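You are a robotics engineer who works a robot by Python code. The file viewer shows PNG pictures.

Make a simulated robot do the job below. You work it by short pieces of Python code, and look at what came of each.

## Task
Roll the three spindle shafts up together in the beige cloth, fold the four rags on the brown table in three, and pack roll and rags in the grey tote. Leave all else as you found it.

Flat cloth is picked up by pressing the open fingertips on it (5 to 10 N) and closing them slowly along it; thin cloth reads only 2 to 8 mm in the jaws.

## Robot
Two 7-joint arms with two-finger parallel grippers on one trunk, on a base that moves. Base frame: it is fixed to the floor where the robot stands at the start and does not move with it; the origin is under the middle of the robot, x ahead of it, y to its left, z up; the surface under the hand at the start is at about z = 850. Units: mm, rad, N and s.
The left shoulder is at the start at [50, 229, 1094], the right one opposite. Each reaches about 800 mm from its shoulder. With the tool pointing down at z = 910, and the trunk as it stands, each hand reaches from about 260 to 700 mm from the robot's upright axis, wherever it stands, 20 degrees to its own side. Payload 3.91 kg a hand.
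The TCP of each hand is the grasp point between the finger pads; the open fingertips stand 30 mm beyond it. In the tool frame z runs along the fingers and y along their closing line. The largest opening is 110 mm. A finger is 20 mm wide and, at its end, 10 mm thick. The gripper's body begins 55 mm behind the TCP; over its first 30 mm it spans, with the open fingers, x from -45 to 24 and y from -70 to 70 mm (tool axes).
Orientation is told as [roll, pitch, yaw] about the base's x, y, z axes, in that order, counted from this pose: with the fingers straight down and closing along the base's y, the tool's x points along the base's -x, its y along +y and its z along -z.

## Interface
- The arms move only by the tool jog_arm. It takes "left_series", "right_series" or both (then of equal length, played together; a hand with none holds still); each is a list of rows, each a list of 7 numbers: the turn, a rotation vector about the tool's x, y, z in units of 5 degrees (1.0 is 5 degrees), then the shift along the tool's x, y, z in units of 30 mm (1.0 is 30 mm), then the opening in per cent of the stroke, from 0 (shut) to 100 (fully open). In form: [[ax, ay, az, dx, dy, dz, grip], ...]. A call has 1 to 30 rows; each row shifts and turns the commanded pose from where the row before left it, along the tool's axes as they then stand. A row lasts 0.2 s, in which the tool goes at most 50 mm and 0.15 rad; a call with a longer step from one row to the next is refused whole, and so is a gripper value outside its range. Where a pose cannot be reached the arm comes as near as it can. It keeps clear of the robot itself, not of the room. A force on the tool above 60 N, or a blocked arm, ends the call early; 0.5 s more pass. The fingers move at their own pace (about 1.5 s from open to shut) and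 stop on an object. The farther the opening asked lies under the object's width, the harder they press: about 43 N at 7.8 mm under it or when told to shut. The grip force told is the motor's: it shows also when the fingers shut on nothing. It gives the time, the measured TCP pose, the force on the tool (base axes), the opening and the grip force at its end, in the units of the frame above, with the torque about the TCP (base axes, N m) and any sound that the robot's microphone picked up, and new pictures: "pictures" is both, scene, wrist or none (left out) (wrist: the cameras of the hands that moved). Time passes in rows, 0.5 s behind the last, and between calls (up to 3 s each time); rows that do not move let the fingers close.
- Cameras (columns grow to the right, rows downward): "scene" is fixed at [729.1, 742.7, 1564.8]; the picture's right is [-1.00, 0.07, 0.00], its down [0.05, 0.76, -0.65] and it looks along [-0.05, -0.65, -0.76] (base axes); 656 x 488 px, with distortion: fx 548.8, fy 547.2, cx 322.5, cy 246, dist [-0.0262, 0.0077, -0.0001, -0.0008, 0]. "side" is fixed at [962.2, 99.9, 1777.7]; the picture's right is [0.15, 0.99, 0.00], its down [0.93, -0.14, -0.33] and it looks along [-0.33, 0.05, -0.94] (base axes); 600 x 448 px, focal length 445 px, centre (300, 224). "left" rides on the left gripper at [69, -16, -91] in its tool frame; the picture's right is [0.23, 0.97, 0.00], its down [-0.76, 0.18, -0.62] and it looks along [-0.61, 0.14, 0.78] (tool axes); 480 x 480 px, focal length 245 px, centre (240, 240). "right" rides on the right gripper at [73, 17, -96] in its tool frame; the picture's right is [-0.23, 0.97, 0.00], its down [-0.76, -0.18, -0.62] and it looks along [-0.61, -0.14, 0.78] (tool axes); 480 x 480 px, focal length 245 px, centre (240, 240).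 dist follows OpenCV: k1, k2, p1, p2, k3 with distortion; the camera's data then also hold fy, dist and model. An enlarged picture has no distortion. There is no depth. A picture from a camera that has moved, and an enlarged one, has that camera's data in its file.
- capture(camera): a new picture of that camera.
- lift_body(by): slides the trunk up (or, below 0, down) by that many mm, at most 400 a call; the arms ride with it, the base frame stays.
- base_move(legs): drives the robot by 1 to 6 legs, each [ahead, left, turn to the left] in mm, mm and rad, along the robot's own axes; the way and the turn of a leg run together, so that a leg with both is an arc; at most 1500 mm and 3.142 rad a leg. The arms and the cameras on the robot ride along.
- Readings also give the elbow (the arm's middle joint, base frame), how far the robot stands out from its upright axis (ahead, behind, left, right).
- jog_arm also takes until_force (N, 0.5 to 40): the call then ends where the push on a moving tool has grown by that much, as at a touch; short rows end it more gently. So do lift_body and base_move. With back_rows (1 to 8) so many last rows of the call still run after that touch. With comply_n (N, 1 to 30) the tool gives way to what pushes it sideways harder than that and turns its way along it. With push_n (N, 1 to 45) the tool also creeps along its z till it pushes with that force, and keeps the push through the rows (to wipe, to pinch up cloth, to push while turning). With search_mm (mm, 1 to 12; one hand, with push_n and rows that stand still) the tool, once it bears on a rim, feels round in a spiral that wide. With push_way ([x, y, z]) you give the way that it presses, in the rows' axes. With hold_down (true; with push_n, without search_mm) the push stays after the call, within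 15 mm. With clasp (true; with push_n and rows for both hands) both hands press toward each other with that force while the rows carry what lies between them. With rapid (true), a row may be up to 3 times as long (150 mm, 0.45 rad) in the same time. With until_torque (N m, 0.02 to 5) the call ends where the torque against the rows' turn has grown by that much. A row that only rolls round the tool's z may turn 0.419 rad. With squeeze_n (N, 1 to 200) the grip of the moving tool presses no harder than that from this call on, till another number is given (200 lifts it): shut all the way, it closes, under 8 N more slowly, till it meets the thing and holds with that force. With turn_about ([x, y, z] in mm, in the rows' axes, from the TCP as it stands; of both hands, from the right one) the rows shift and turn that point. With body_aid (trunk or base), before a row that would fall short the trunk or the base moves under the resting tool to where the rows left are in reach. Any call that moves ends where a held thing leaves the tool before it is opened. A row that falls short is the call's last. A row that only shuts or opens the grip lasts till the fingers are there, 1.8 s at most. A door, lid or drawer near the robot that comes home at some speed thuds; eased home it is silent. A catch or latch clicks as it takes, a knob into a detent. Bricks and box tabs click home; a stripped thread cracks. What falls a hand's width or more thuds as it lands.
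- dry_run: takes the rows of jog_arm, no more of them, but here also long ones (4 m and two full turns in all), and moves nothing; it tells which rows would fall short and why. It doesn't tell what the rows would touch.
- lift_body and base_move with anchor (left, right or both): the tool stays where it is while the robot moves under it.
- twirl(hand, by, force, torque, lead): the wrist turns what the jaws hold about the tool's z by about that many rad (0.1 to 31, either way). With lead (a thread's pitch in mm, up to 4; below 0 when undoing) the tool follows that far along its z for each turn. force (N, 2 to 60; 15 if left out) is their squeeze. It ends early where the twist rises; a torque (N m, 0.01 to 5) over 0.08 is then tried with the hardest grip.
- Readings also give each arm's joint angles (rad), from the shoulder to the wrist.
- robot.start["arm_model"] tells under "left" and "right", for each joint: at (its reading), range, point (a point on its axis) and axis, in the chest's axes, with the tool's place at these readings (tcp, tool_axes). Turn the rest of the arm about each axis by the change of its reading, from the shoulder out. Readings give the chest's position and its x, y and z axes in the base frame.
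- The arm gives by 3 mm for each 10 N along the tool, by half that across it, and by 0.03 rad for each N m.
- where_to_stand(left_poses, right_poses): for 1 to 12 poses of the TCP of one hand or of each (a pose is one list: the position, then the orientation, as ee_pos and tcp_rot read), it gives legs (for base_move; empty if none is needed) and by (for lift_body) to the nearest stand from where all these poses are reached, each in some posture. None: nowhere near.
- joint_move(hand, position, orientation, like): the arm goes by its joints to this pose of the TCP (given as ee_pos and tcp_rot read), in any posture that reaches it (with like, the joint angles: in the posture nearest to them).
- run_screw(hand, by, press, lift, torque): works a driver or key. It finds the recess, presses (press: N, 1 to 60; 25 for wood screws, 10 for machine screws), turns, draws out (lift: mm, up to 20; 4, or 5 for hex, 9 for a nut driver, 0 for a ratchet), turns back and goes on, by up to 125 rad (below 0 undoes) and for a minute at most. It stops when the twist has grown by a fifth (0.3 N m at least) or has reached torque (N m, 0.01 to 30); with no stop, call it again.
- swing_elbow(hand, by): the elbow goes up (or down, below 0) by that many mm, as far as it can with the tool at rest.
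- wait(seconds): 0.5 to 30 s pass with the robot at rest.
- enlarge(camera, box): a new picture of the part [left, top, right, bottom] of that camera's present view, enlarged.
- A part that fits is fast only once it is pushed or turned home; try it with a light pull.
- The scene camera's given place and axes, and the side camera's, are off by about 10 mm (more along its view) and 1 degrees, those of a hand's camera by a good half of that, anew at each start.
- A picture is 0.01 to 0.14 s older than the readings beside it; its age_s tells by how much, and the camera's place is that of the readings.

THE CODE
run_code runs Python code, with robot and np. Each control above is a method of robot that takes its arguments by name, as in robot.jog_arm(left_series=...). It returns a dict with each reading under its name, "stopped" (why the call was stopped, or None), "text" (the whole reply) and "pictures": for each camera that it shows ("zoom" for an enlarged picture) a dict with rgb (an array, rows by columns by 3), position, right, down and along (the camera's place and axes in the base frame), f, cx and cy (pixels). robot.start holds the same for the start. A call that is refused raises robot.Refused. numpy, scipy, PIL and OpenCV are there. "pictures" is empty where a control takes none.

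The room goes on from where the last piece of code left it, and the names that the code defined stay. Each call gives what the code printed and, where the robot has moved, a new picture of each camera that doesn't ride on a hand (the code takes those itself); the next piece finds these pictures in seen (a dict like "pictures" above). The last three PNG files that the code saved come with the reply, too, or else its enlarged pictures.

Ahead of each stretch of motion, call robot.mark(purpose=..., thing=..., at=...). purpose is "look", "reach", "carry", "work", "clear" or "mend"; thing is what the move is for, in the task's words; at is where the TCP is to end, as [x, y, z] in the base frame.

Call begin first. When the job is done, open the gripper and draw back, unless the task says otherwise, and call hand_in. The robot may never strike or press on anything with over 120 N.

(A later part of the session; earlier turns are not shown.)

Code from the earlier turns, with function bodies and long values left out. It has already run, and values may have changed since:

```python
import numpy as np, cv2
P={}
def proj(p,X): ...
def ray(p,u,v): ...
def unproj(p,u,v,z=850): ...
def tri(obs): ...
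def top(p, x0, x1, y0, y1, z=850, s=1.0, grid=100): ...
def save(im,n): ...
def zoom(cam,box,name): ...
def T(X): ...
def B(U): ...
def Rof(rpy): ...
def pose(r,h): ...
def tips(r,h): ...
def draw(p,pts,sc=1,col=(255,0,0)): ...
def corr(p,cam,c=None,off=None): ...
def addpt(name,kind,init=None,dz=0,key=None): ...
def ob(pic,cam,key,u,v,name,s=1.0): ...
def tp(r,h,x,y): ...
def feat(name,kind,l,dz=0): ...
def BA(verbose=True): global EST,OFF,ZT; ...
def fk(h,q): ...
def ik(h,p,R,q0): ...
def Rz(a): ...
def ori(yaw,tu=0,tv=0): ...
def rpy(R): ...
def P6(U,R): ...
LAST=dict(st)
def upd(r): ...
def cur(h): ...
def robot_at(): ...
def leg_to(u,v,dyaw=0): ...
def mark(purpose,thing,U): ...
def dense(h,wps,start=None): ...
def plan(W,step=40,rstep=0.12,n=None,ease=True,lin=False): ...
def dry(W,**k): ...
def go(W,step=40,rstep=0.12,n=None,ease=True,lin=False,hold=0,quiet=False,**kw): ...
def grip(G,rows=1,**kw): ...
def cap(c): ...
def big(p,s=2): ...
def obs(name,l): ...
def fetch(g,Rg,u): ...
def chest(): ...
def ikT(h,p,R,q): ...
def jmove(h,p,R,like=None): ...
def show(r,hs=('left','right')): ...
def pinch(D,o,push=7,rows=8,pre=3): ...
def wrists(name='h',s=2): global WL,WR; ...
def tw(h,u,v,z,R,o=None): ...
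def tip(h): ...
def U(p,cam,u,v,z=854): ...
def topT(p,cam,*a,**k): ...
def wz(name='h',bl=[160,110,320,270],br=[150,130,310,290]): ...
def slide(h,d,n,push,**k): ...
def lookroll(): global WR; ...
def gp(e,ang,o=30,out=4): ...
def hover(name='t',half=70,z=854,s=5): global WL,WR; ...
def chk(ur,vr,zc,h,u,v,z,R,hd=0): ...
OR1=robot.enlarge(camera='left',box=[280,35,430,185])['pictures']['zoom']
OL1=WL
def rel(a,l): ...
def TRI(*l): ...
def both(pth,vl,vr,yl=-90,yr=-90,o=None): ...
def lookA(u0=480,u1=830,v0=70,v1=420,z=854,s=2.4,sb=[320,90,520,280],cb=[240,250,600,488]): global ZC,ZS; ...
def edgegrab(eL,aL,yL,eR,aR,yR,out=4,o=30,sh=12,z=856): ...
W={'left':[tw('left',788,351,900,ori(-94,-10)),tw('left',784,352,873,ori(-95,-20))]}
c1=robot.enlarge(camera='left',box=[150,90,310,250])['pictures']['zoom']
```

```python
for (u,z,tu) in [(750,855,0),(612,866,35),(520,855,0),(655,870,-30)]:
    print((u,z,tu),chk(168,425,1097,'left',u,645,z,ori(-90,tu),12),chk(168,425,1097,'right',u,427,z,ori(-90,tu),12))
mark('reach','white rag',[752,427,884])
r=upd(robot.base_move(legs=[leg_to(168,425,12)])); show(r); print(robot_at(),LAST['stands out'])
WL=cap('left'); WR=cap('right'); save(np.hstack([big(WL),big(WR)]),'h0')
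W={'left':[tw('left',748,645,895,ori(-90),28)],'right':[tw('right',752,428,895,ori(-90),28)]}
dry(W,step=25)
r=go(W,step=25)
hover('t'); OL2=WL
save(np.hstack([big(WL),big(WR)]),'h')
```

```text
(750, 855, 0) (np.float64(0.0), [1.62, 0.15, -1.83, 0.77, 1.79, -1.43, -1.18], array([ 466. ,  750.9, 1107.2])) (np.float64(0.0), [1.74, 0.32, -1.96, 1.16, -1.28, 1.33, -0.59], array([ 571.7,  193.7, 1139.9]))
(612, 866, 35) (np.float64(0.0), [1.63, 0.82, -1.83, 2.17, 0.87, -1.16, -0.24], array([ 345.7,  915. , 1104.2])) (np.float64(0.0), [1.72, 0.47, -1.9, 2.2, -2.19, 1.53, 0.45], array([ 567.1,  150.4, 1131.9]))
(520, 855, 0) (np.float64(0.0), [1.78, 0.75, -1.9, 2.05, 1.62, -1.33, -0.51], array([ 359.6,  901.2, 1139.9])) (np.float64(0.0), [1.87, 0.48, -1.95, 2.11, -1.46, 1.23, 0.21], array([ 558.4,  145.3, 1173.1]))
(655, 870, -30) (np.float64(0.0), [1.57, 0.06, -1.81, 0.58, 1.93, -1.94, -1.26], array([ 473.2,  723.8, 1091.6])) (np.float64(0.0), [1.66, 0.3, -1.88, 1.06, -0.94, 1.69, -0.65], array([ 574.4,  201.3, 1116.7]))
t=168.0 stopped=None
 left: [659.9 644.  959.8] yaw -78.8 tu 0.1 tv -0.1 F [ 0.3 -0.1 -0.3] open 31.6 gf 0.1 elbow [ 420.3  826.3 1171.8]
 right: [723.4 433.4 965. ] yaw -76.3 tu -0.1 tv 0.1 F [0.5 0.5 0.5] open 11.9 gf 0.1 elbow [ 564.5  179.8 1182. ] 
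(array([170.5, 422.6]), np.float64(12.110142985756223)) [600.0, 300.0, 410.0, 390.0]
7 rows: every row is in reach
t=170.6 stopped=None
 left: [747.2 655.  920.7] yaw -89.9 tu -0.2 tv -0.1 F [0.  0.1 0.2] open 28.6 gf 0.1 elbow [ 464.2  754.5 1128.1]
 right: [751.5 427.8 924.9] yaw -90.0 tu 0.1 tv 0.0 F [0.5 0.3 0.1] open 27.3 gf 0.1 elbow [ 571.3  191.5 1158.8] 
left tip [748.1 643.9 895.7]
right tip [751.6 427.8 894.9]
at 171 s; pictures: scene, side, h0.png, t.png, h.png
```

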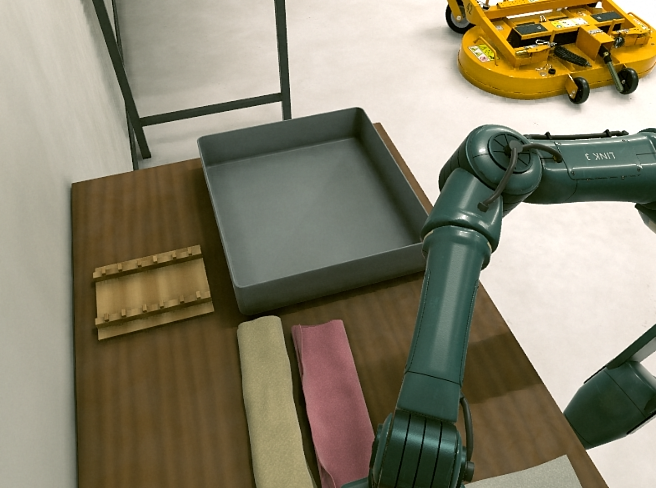

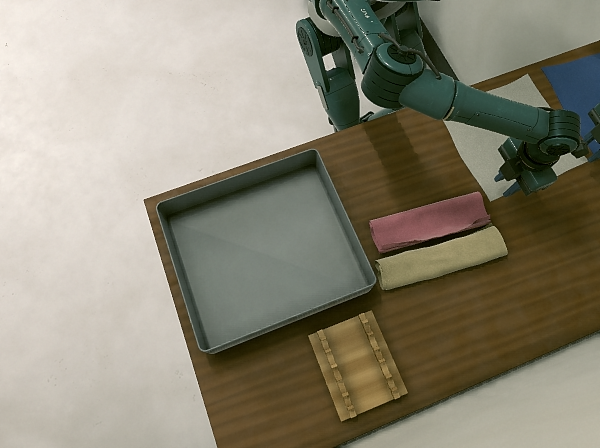

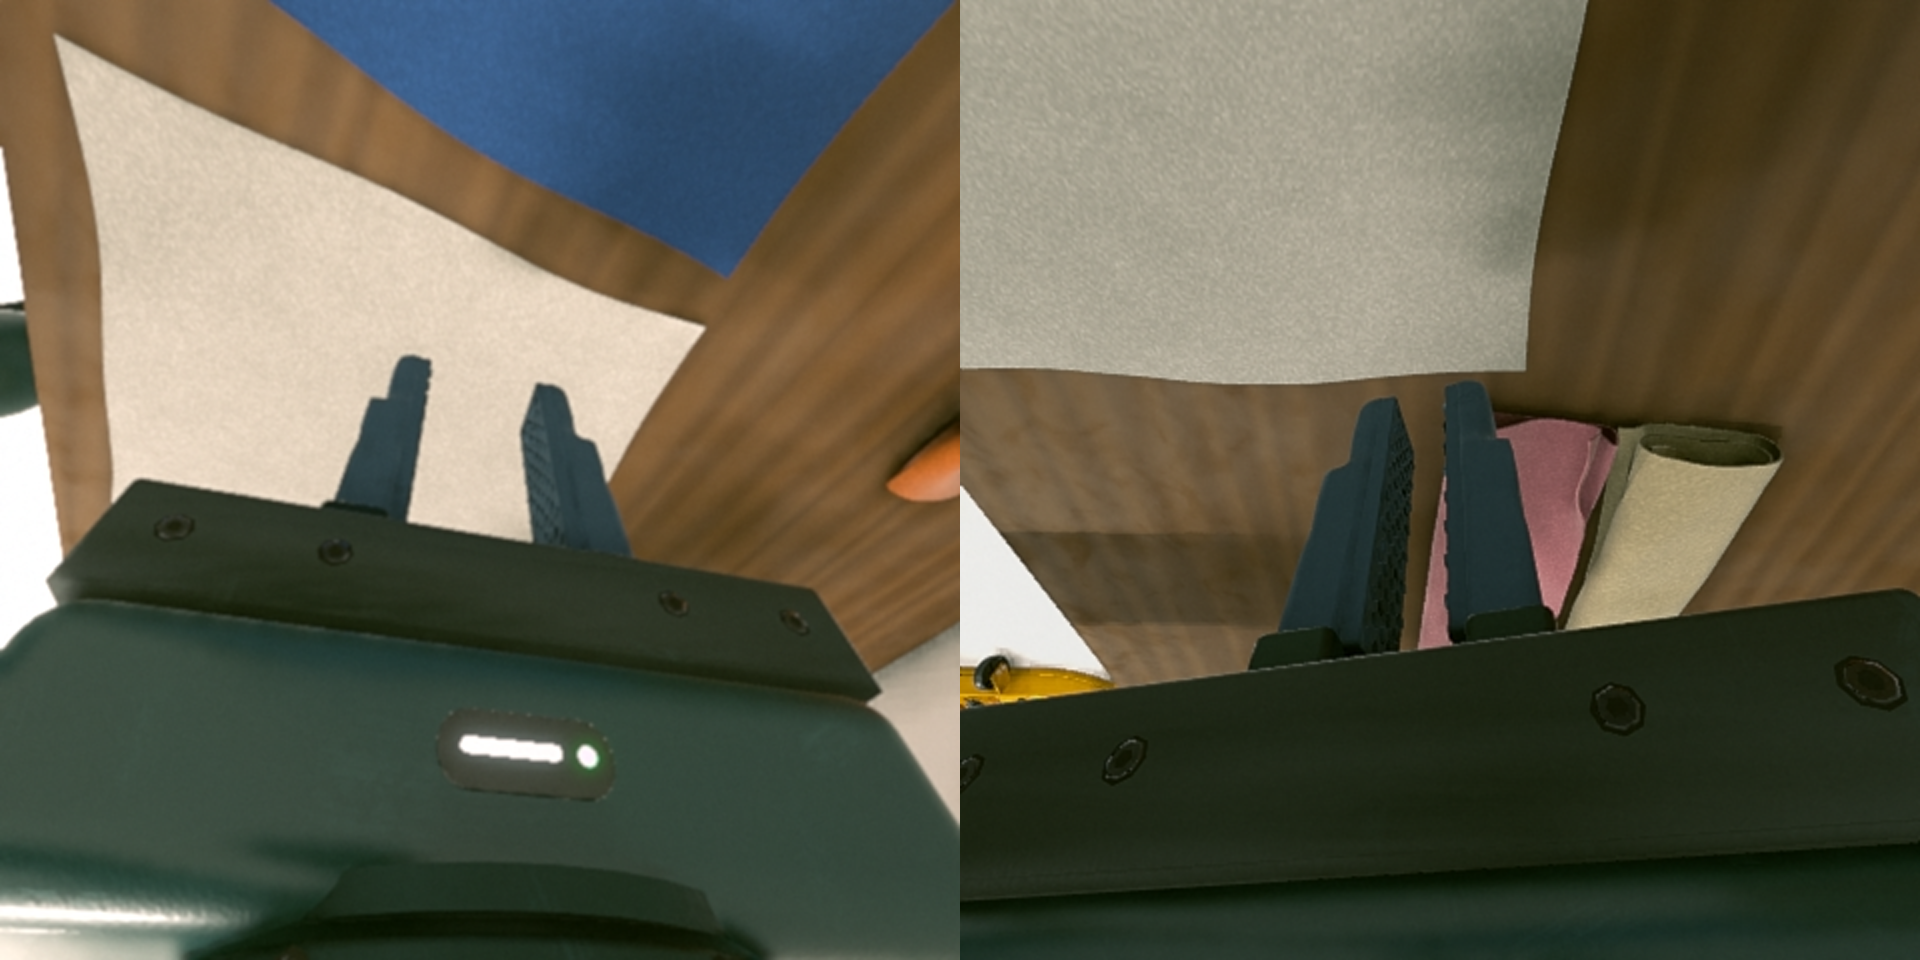

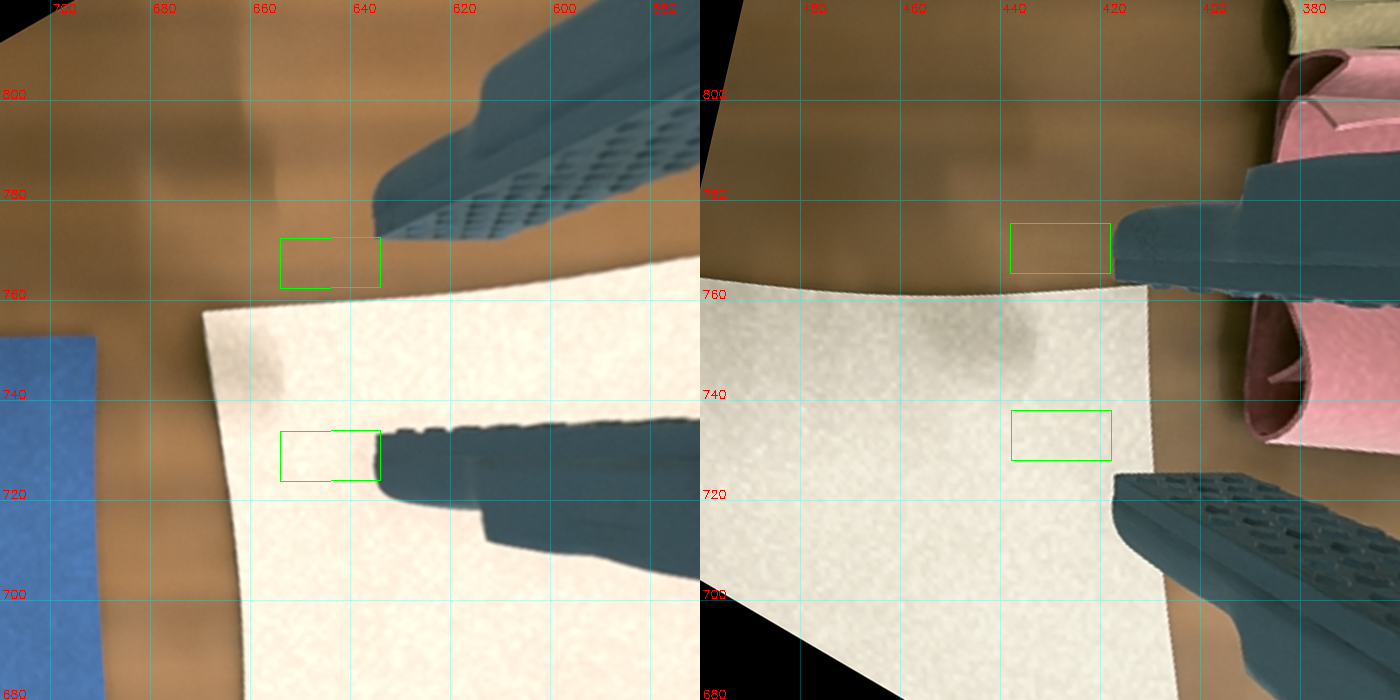

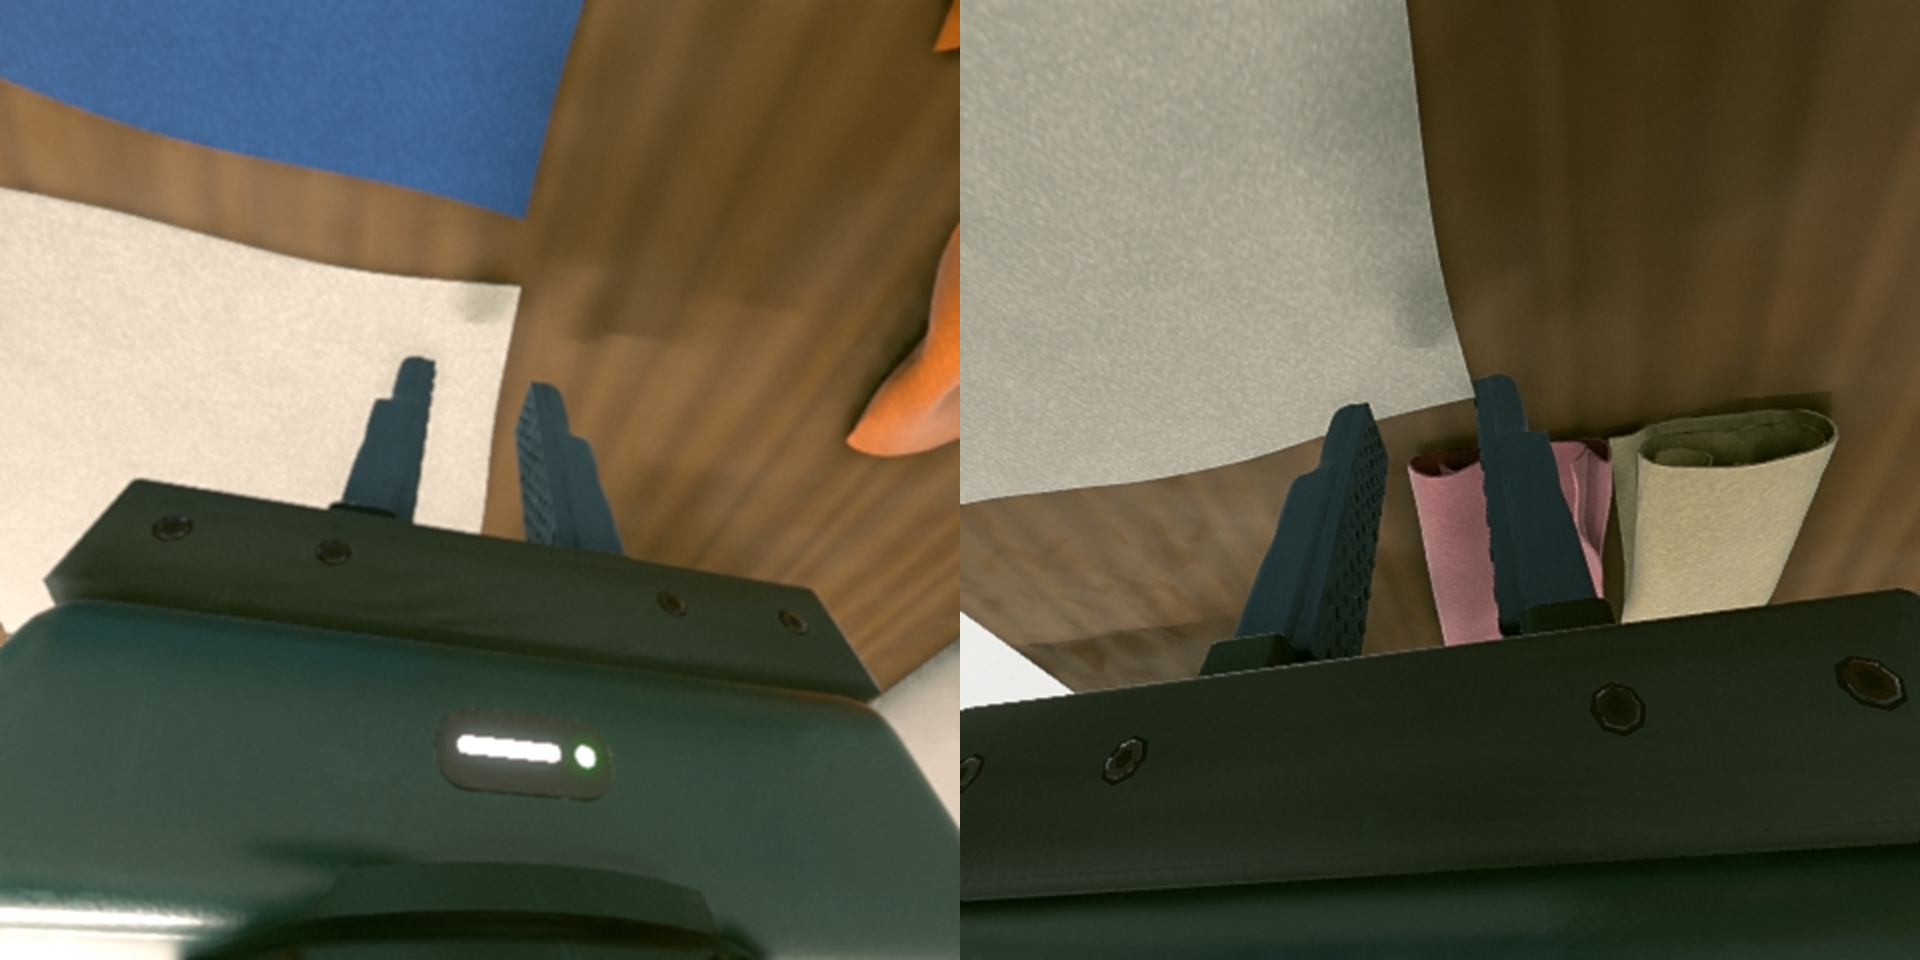

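```python
edgegrab([759.5,645],2,-88,[761.3,431],2,-88,o=29,sh=10)
print(tip('left'),tip('right'))
wz(bl=[170,100,310,240])
```

```text
t=174.4 stopped=None
 left: [738.8 654.5 880.2] yaw -88.1 tu 0.7 tv 0.0 F [ 2.  -0.9  6. ] open 2.4 gf 13.5 elbow [ 461.7  766.1 1113.1]
 right: [741.1 430.7 884.1] yaw -88.1 tu 0.1 tv 0.1 F [1.9 1.2 6.8] open 2.4 gf 6.7 elbow [ 573.8  189.8 1139.9] 
[740.1 643.5 855.2] [741.2 430.8 854.1]
at 174 s; pictures: scene, side, h.png
```

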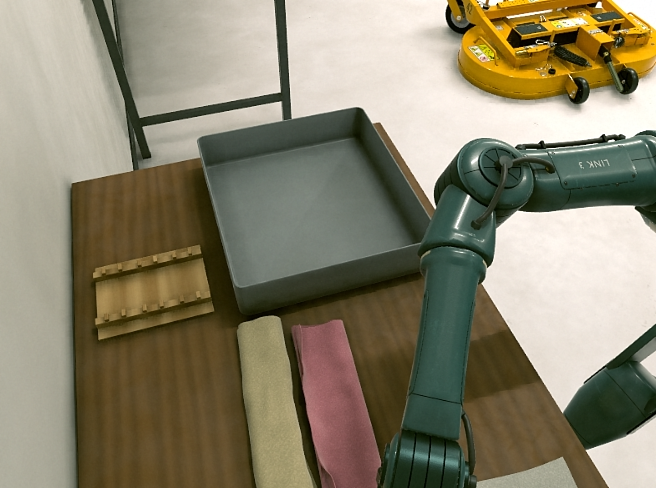

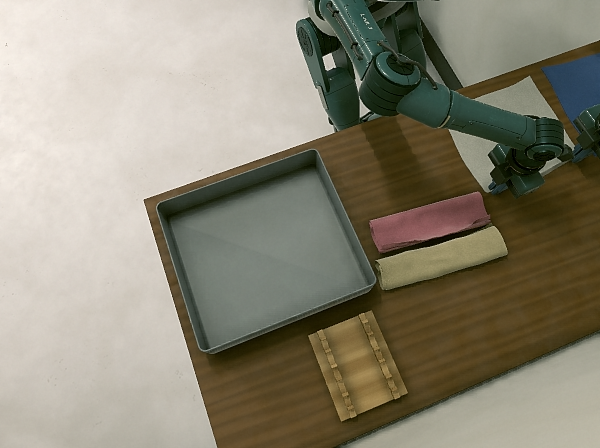

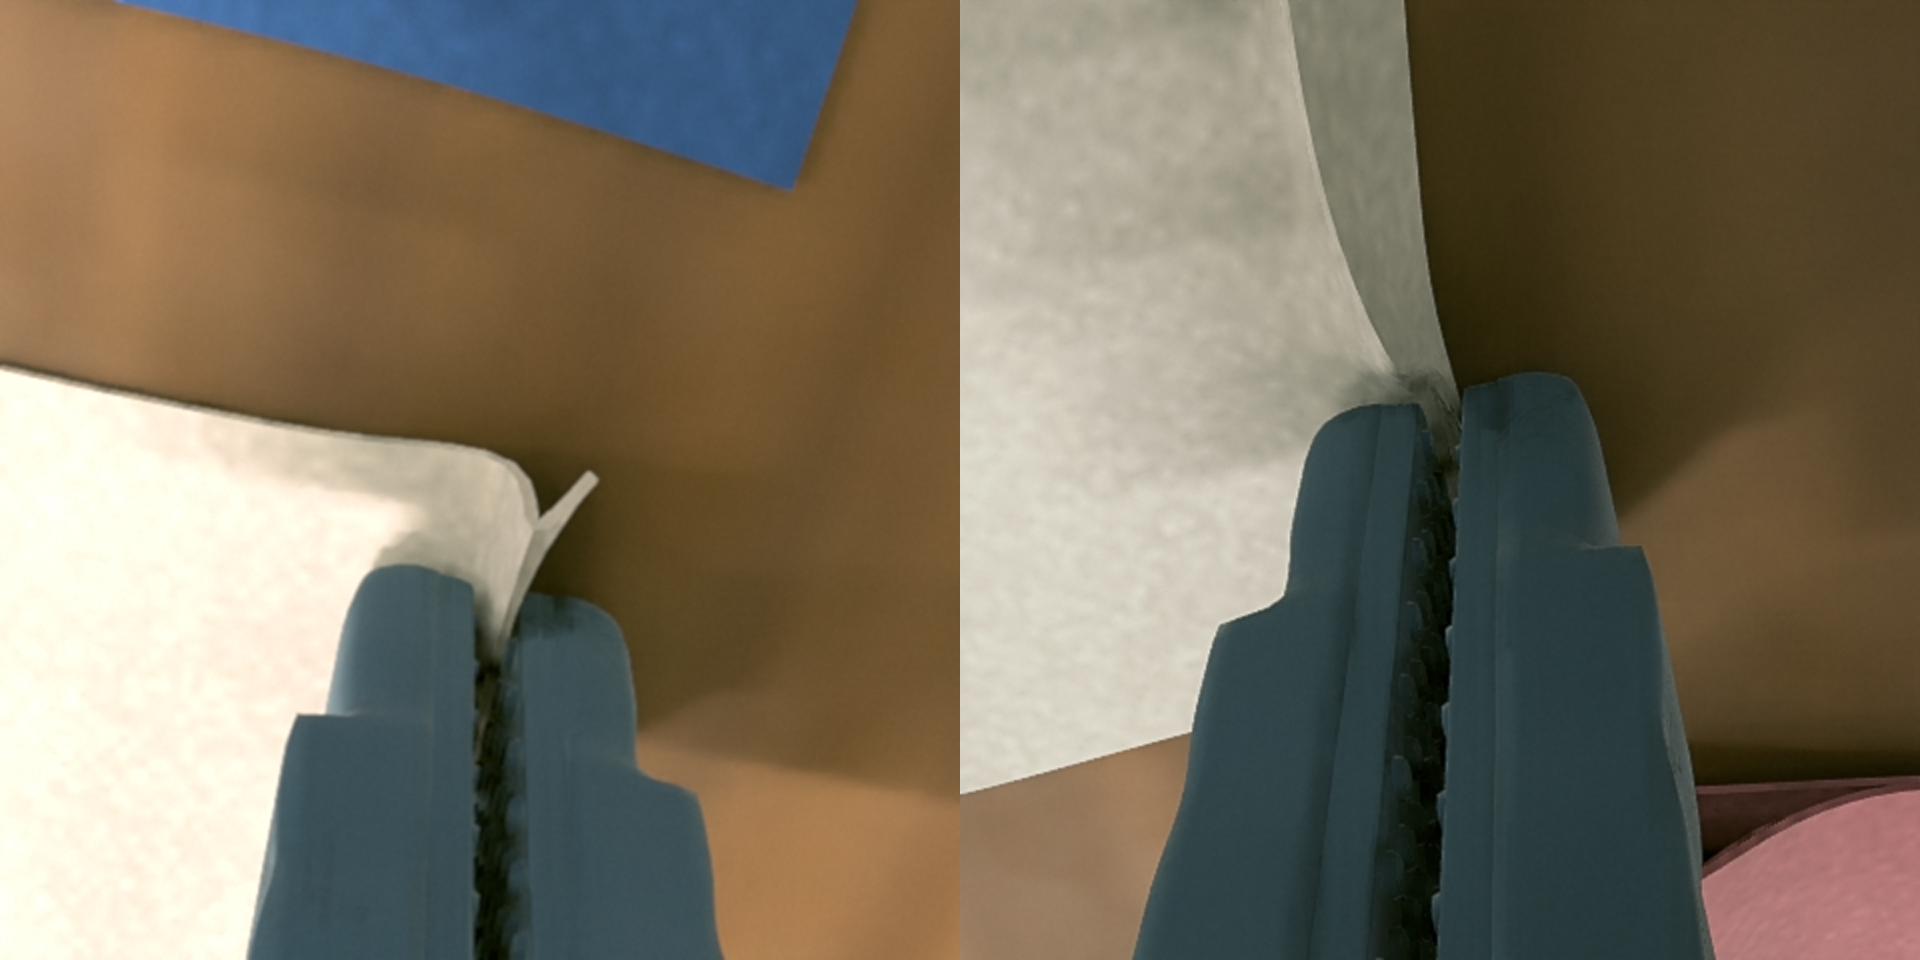

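```python
def release(d,o=28,rows=3):
    """open while the lower finger stays put; d=+1 if the hands lean toward +u side travel (fingers point back), -1 otherwise"""
    W={}
    for h in ('left','right'):
        p,R=cur(h); y=R[:,1]*np.sign(R[2,1])
        W[h]=[(p+y*(o-3)/2*0.8,R,o)]
    return go(W,n=rows,ease=False,hold=1)
pth=[(736,877,0),(713,903,5),(677,913,15),(640,898,27),(618,868,36)]
W={'left':[tw('left',u,643.5-(740-u)/122*6,z+1,ori(-88,t)) for u,z,t in pth],'right':[tw('right',u,431-(740-u)/122*3,z,ori(-88,t)) for u,z,t in pth]}
dry(W,step=14,rstep=.09)
mark('work','white rag',W['right'][-1][0])
r=go(W,step=14,rstep=.09)
mark('clear','white rag',[570,428,920])
release(-1)
wz(bl=[140,90,320,270],br=[140,110,320,290])
```

```text
17 rows: every row is in reach
t=178.3 stopped=None
 left: [598.7 649.  884.9] yaw -88.4 tu 35.2 tv 0.1 F [ 0.1 -0.3 -0.4] open 2.7 gf 14.0 elbow [ 357.8  902.4 1134. ]
 right: [599.6 427.6 888.4] yaw -88.4 tu 35.7 tv -0.0 F [-0.2  0.5  0.2] open 2.2 gf 5.2 elbow [ 558.5  180.9 1200. ] 
t=179.3 stopped=None
 left: [606.7 650.1 891.1] yaw -88.3 tu 35.5 tv 0.0 F [-0.2 -0.5 -0.6] open 28.1 gf 0.1 elbow [ 358.6  901.2 1136.8]
 right: [607.5 427.4 894.1] yaw -88.5 tu 35.7 tv -0.1 F [-0.8  0.3 -0.1] open 27.5 gf 0.0 elbow [ 557.7  177.1 1202.7]
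at 179 s; pictures: scene, side, h.png
```

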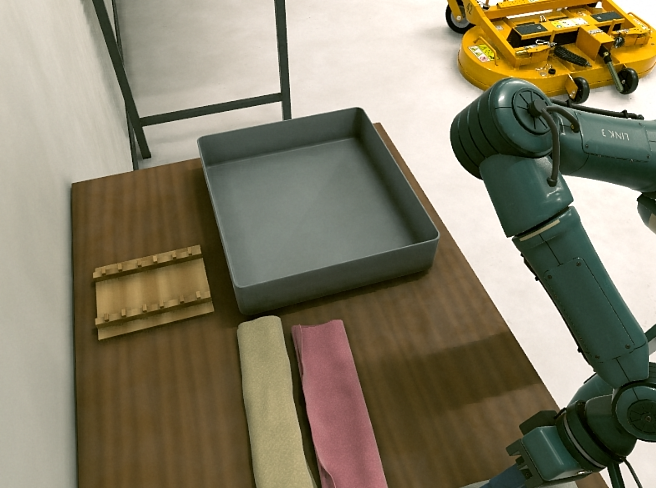

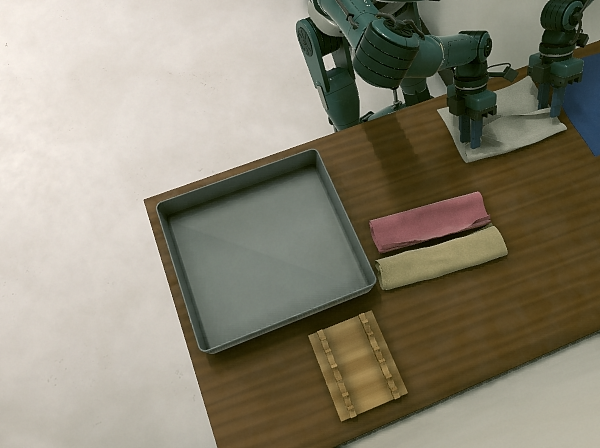

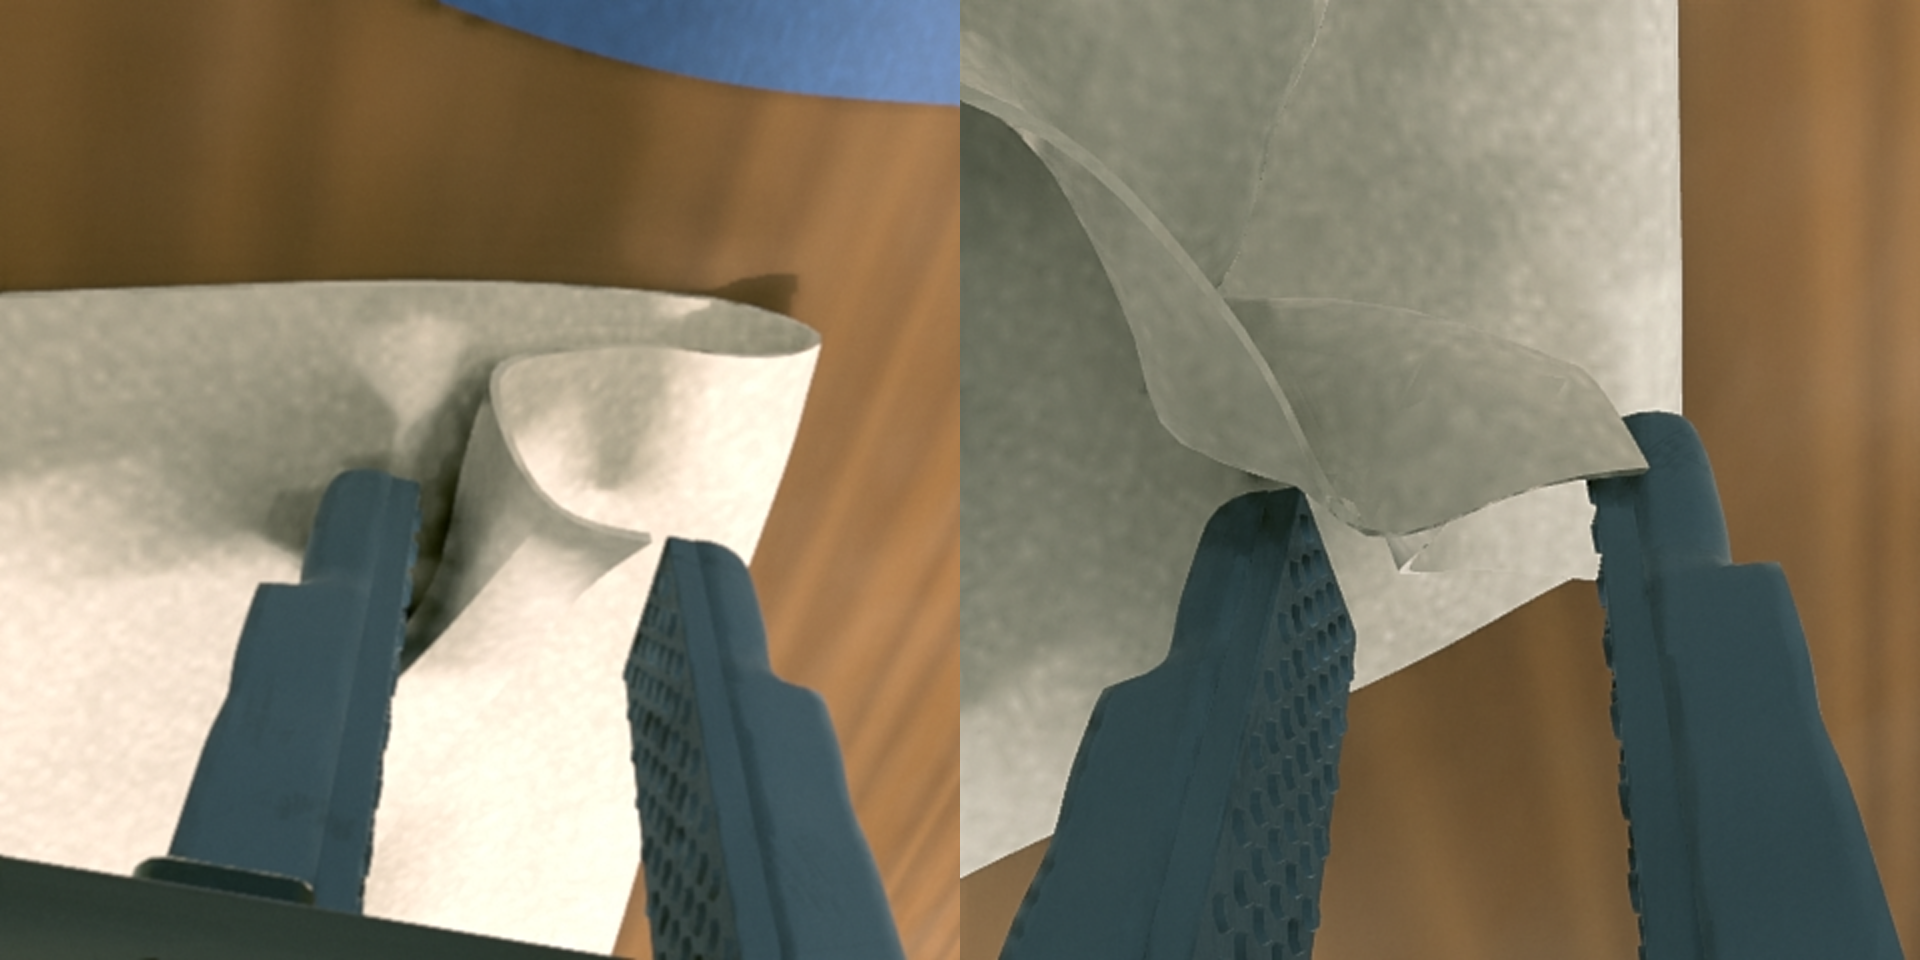

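```python
b=zoom('side',[440,80,580,185],'zz'); wrists('h')
c2=robot.enlarge(camera='right',box=[40,0,340,300])['pictures']['zoom']; save(big(c2),'h2')
```

```text
zz (448, 600, 3) 1897.9 -596.0 614.4
at 179 s; pictures: zz.png, h.png, h2.png
```

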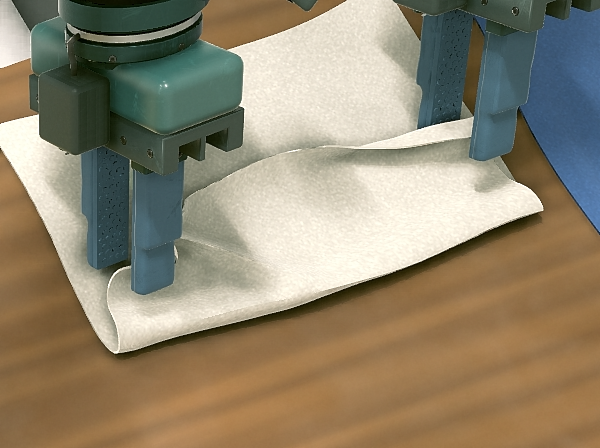

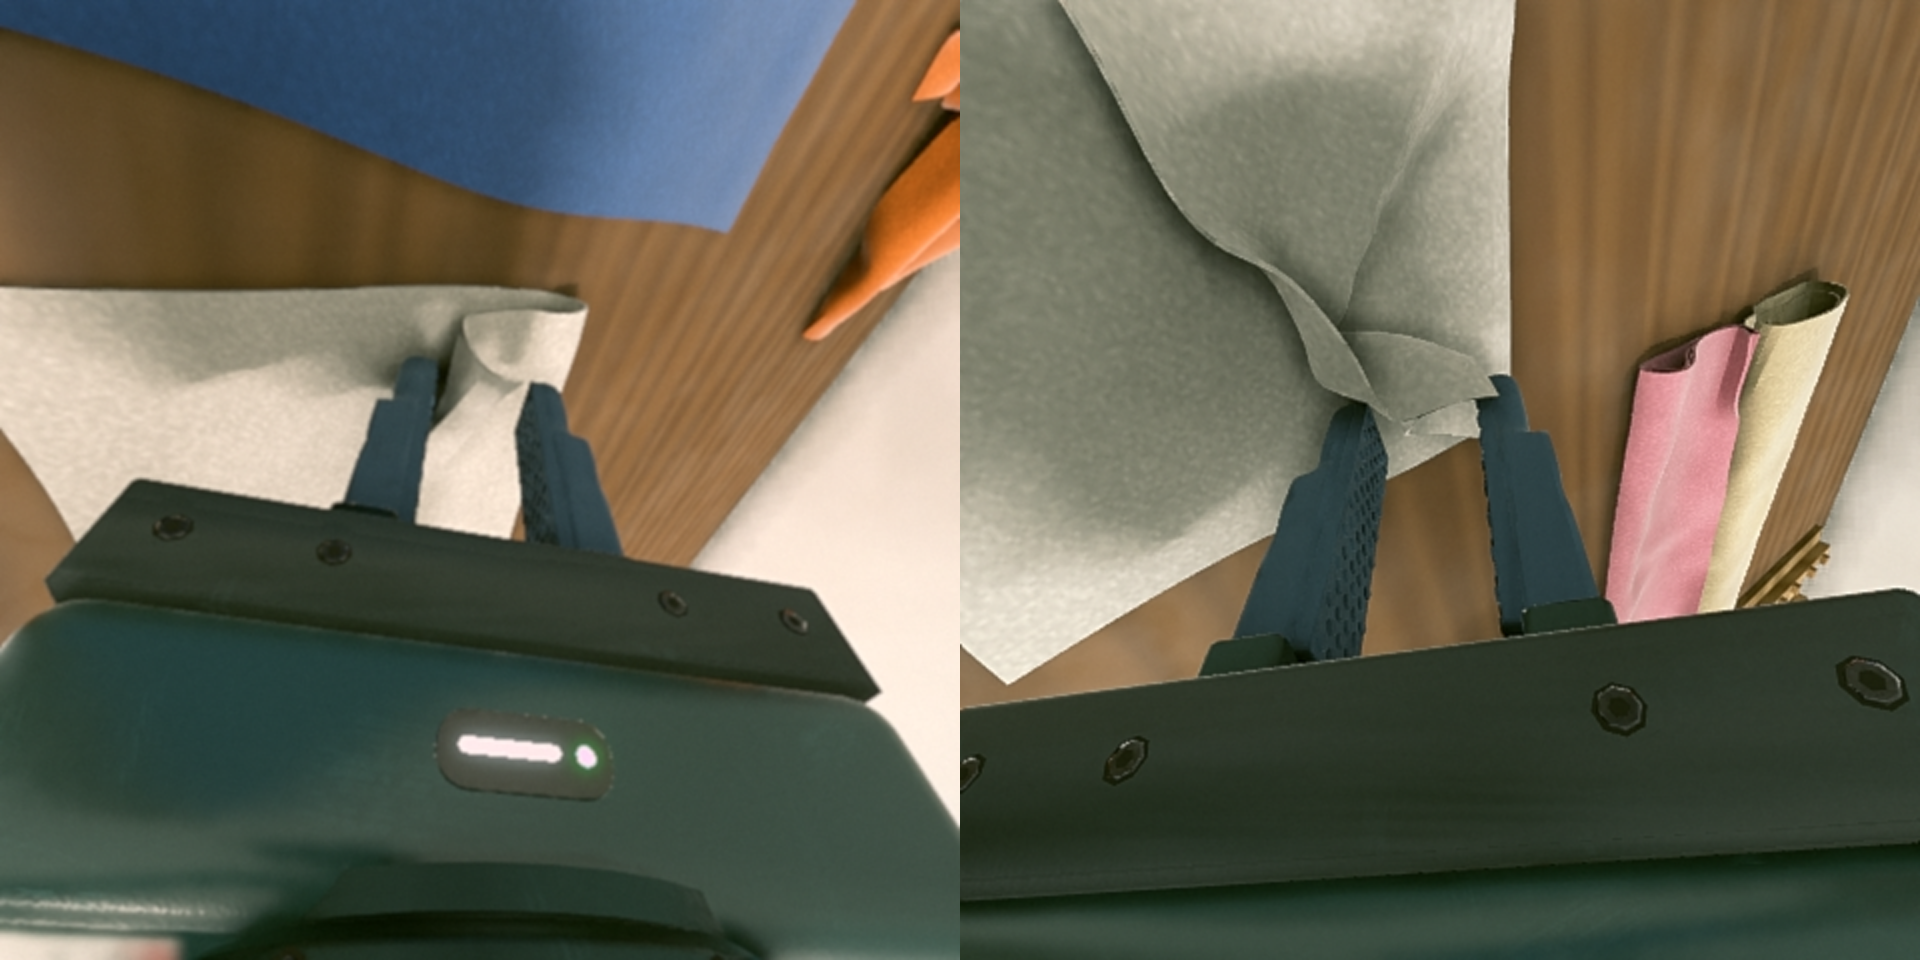

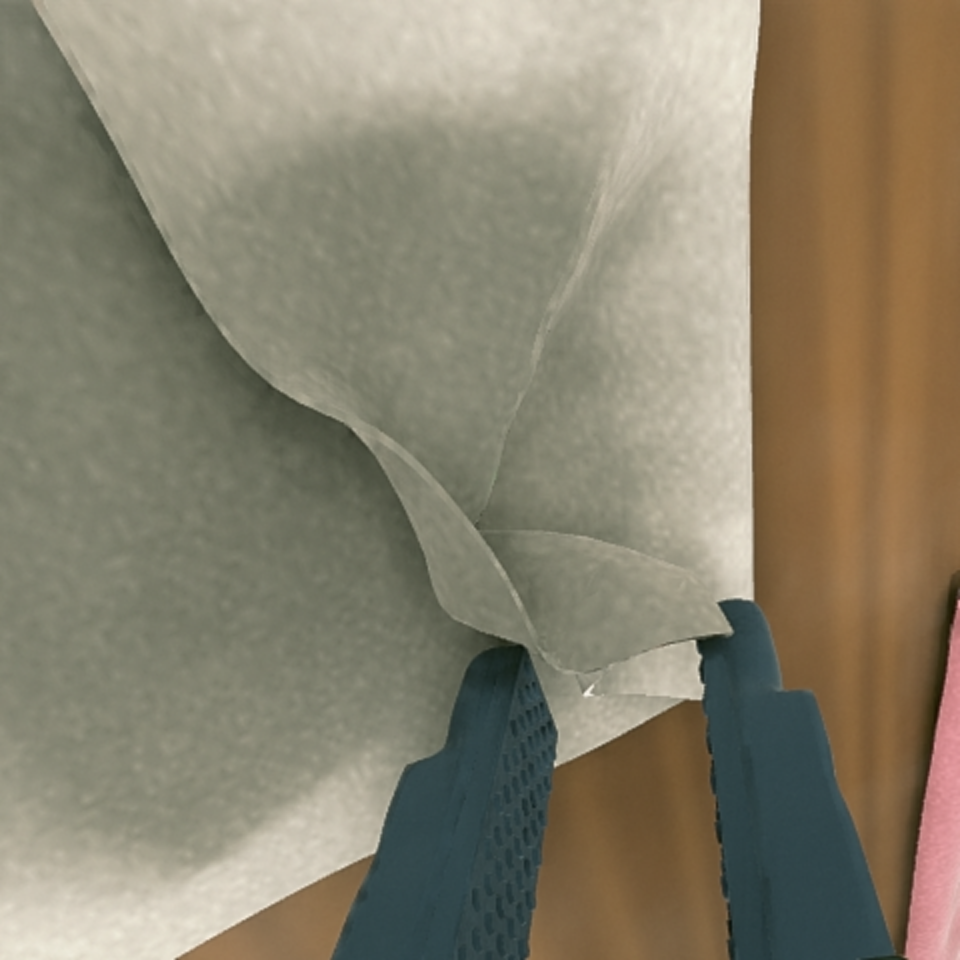

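```python
mark('work','white rag',[575,424,890])
W={'left':[tw('left',624,640,867,ori(-88,16)),tw('left',605,641,861,ori(-88,4)),tw('left',572,641,861,ori(-88,0)),tw('left',545,642,880,ori(-88,0)),tw('left',520,642,895,ori(-88,0))],
   'right':[tw('right',626,431,866,ori(-88,16)),tw('right',605,427,860,ori(-88,4)),tw('right',572,421,860,ori(-88,0)),tw('right',545,425,880,ori(-88,0)),tw('right',520,429,895,ori(-88,0))]}
dry(W,step=12,rstep=.1)
r=go(W,step=12,rstep=.1)
hover('t'); b=zoom('side',[440,80,580,185],'zz')
save(np.hstack([big(WL),big(WR)]),'h')
```

```text
17 rows: every row is in reach
t=183.2 stopped=None
 left: [518.4 652.1 919.4] yaw -88.1 tu 0.2 tv 0.1 F [ 0.1 -0.1 -0.2] open 28.1 gf 0.2 elbow [ 354.6  897.1 1170. ]
 right: [519.9 429.1 925.5] yaw -87.9 tu 0.4 tv -0.1 F [0.5 0.1 0. ] open 27.5 gf 0.0 elbow [ 551.2  144.8 1206.2] 
left tip [519.5 641.1 894.4]
right tip [520.1 429.1 895.5]
zz (448, 600, 3) 1897.9 -596.0 614.4
at 183 s; pictures: scene, side, t.png, zz.png, h.png
```

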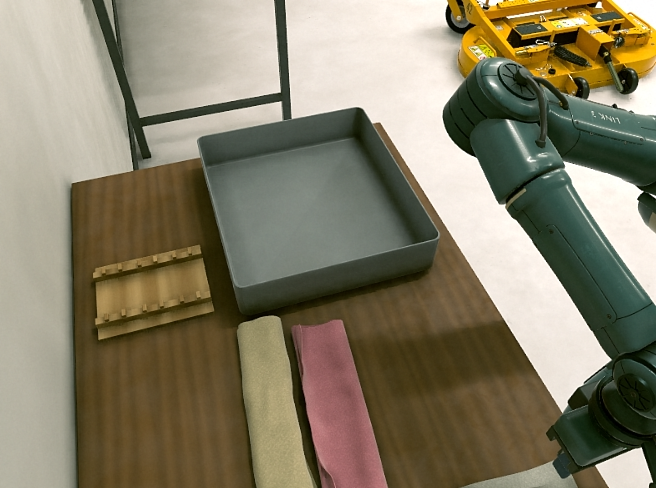

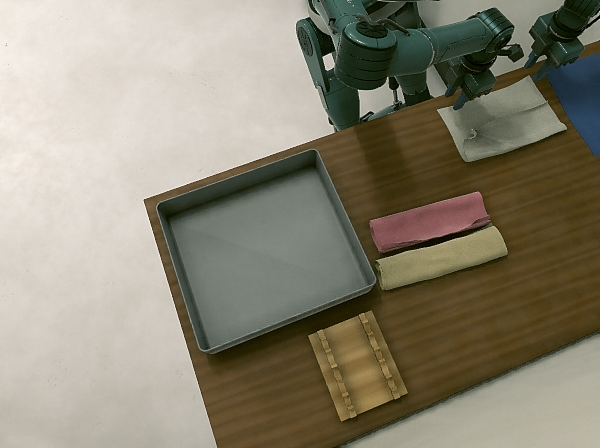

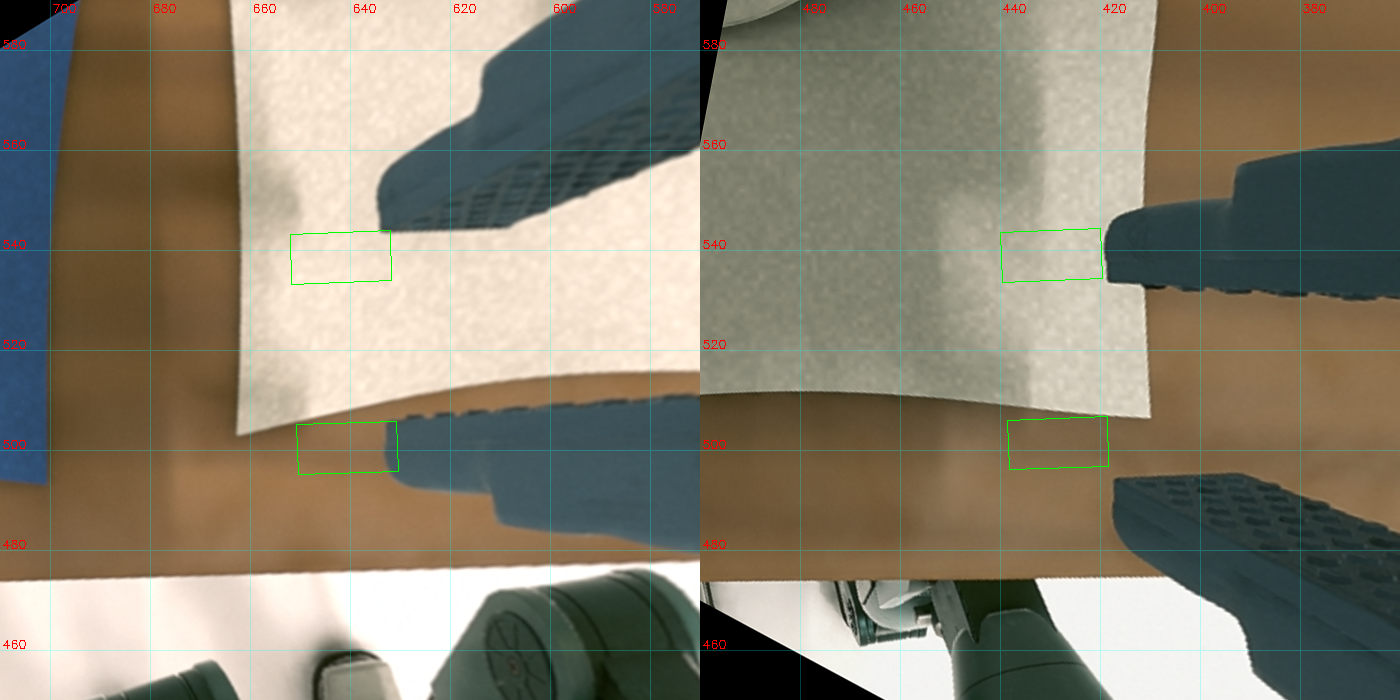

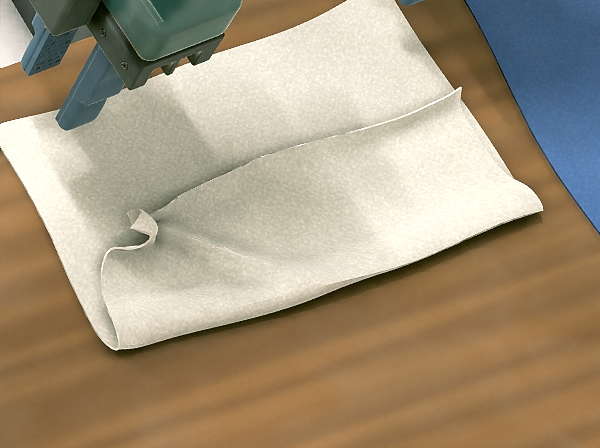

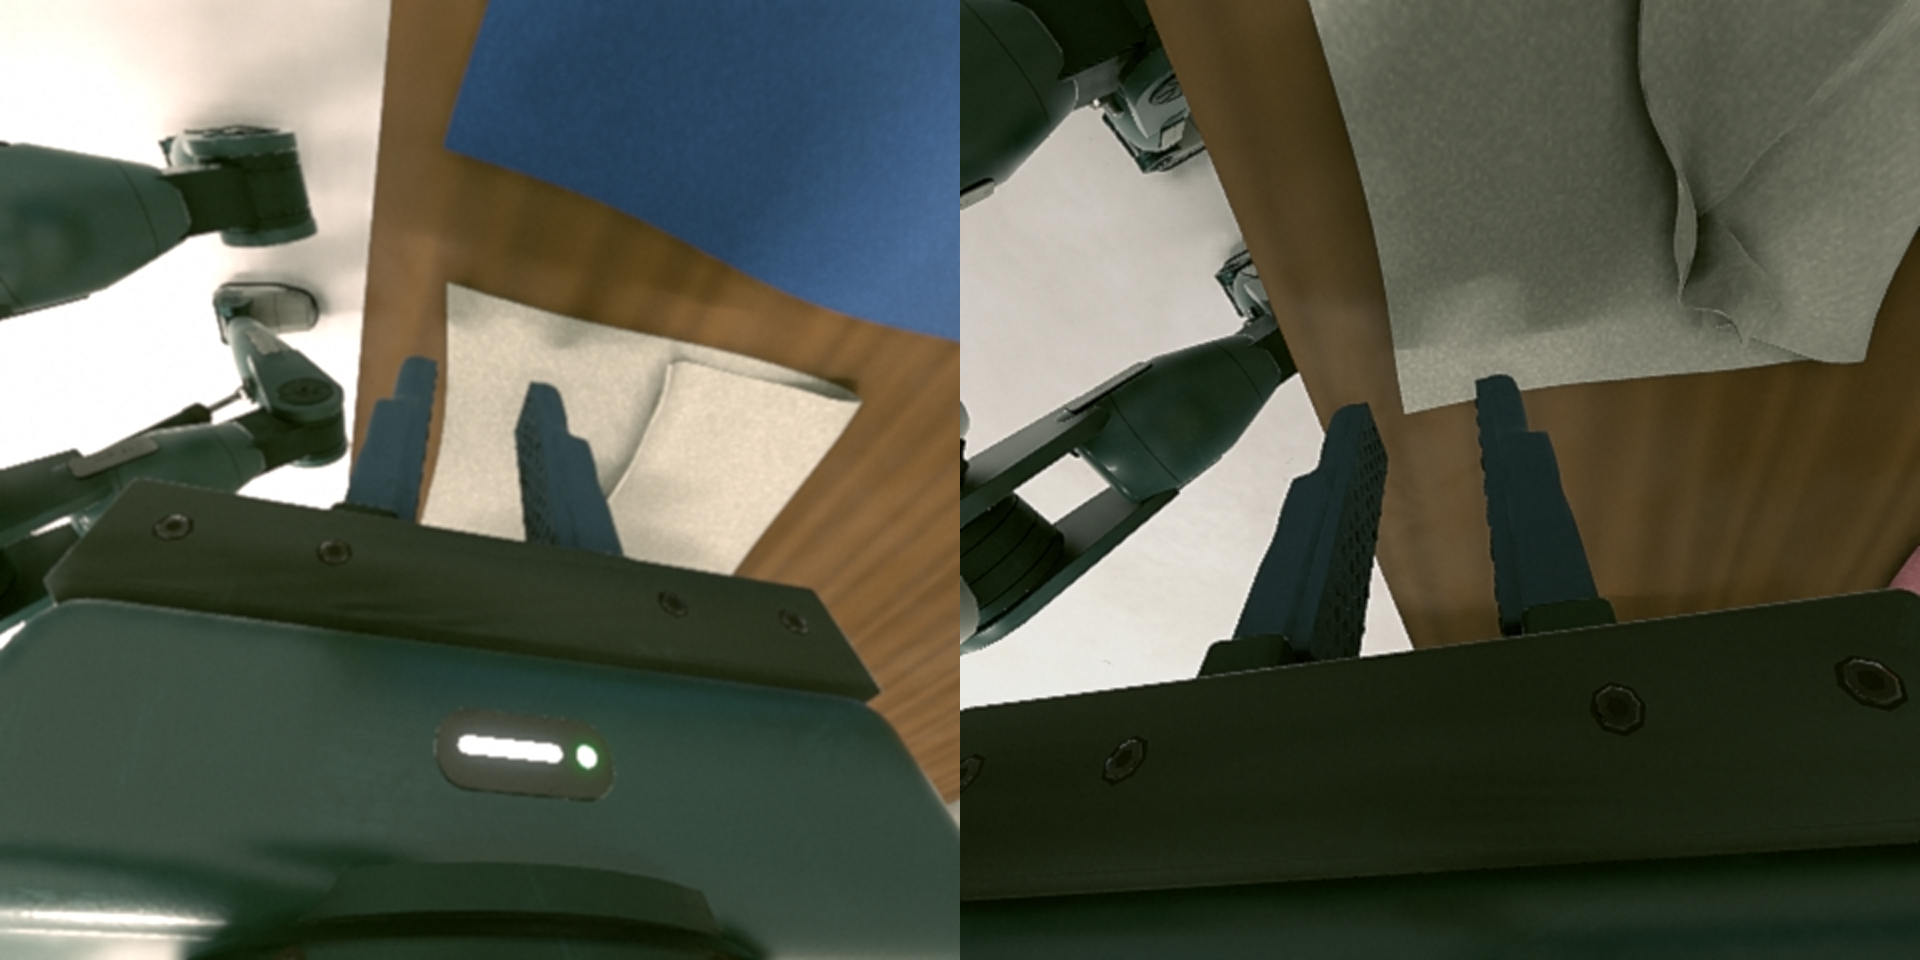

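```python
c=zoom('side',[452,115,502,165],'z1_')
c2=robot.enlarge(camera='right',box=[320,80,460,220])['pictures']['zoom']
save(np.hstack([c['rgb'],c2['rgb'][:448]]),'h')
save(topT(b,'side',480,720,380,690,z=856,s=3,grid=25),'t')
```

```text
z1_ (448, 600, 3) 3985.6 -1285.9 976.6
at 183 s; pictures: z1_.png, h.png, t.png
```

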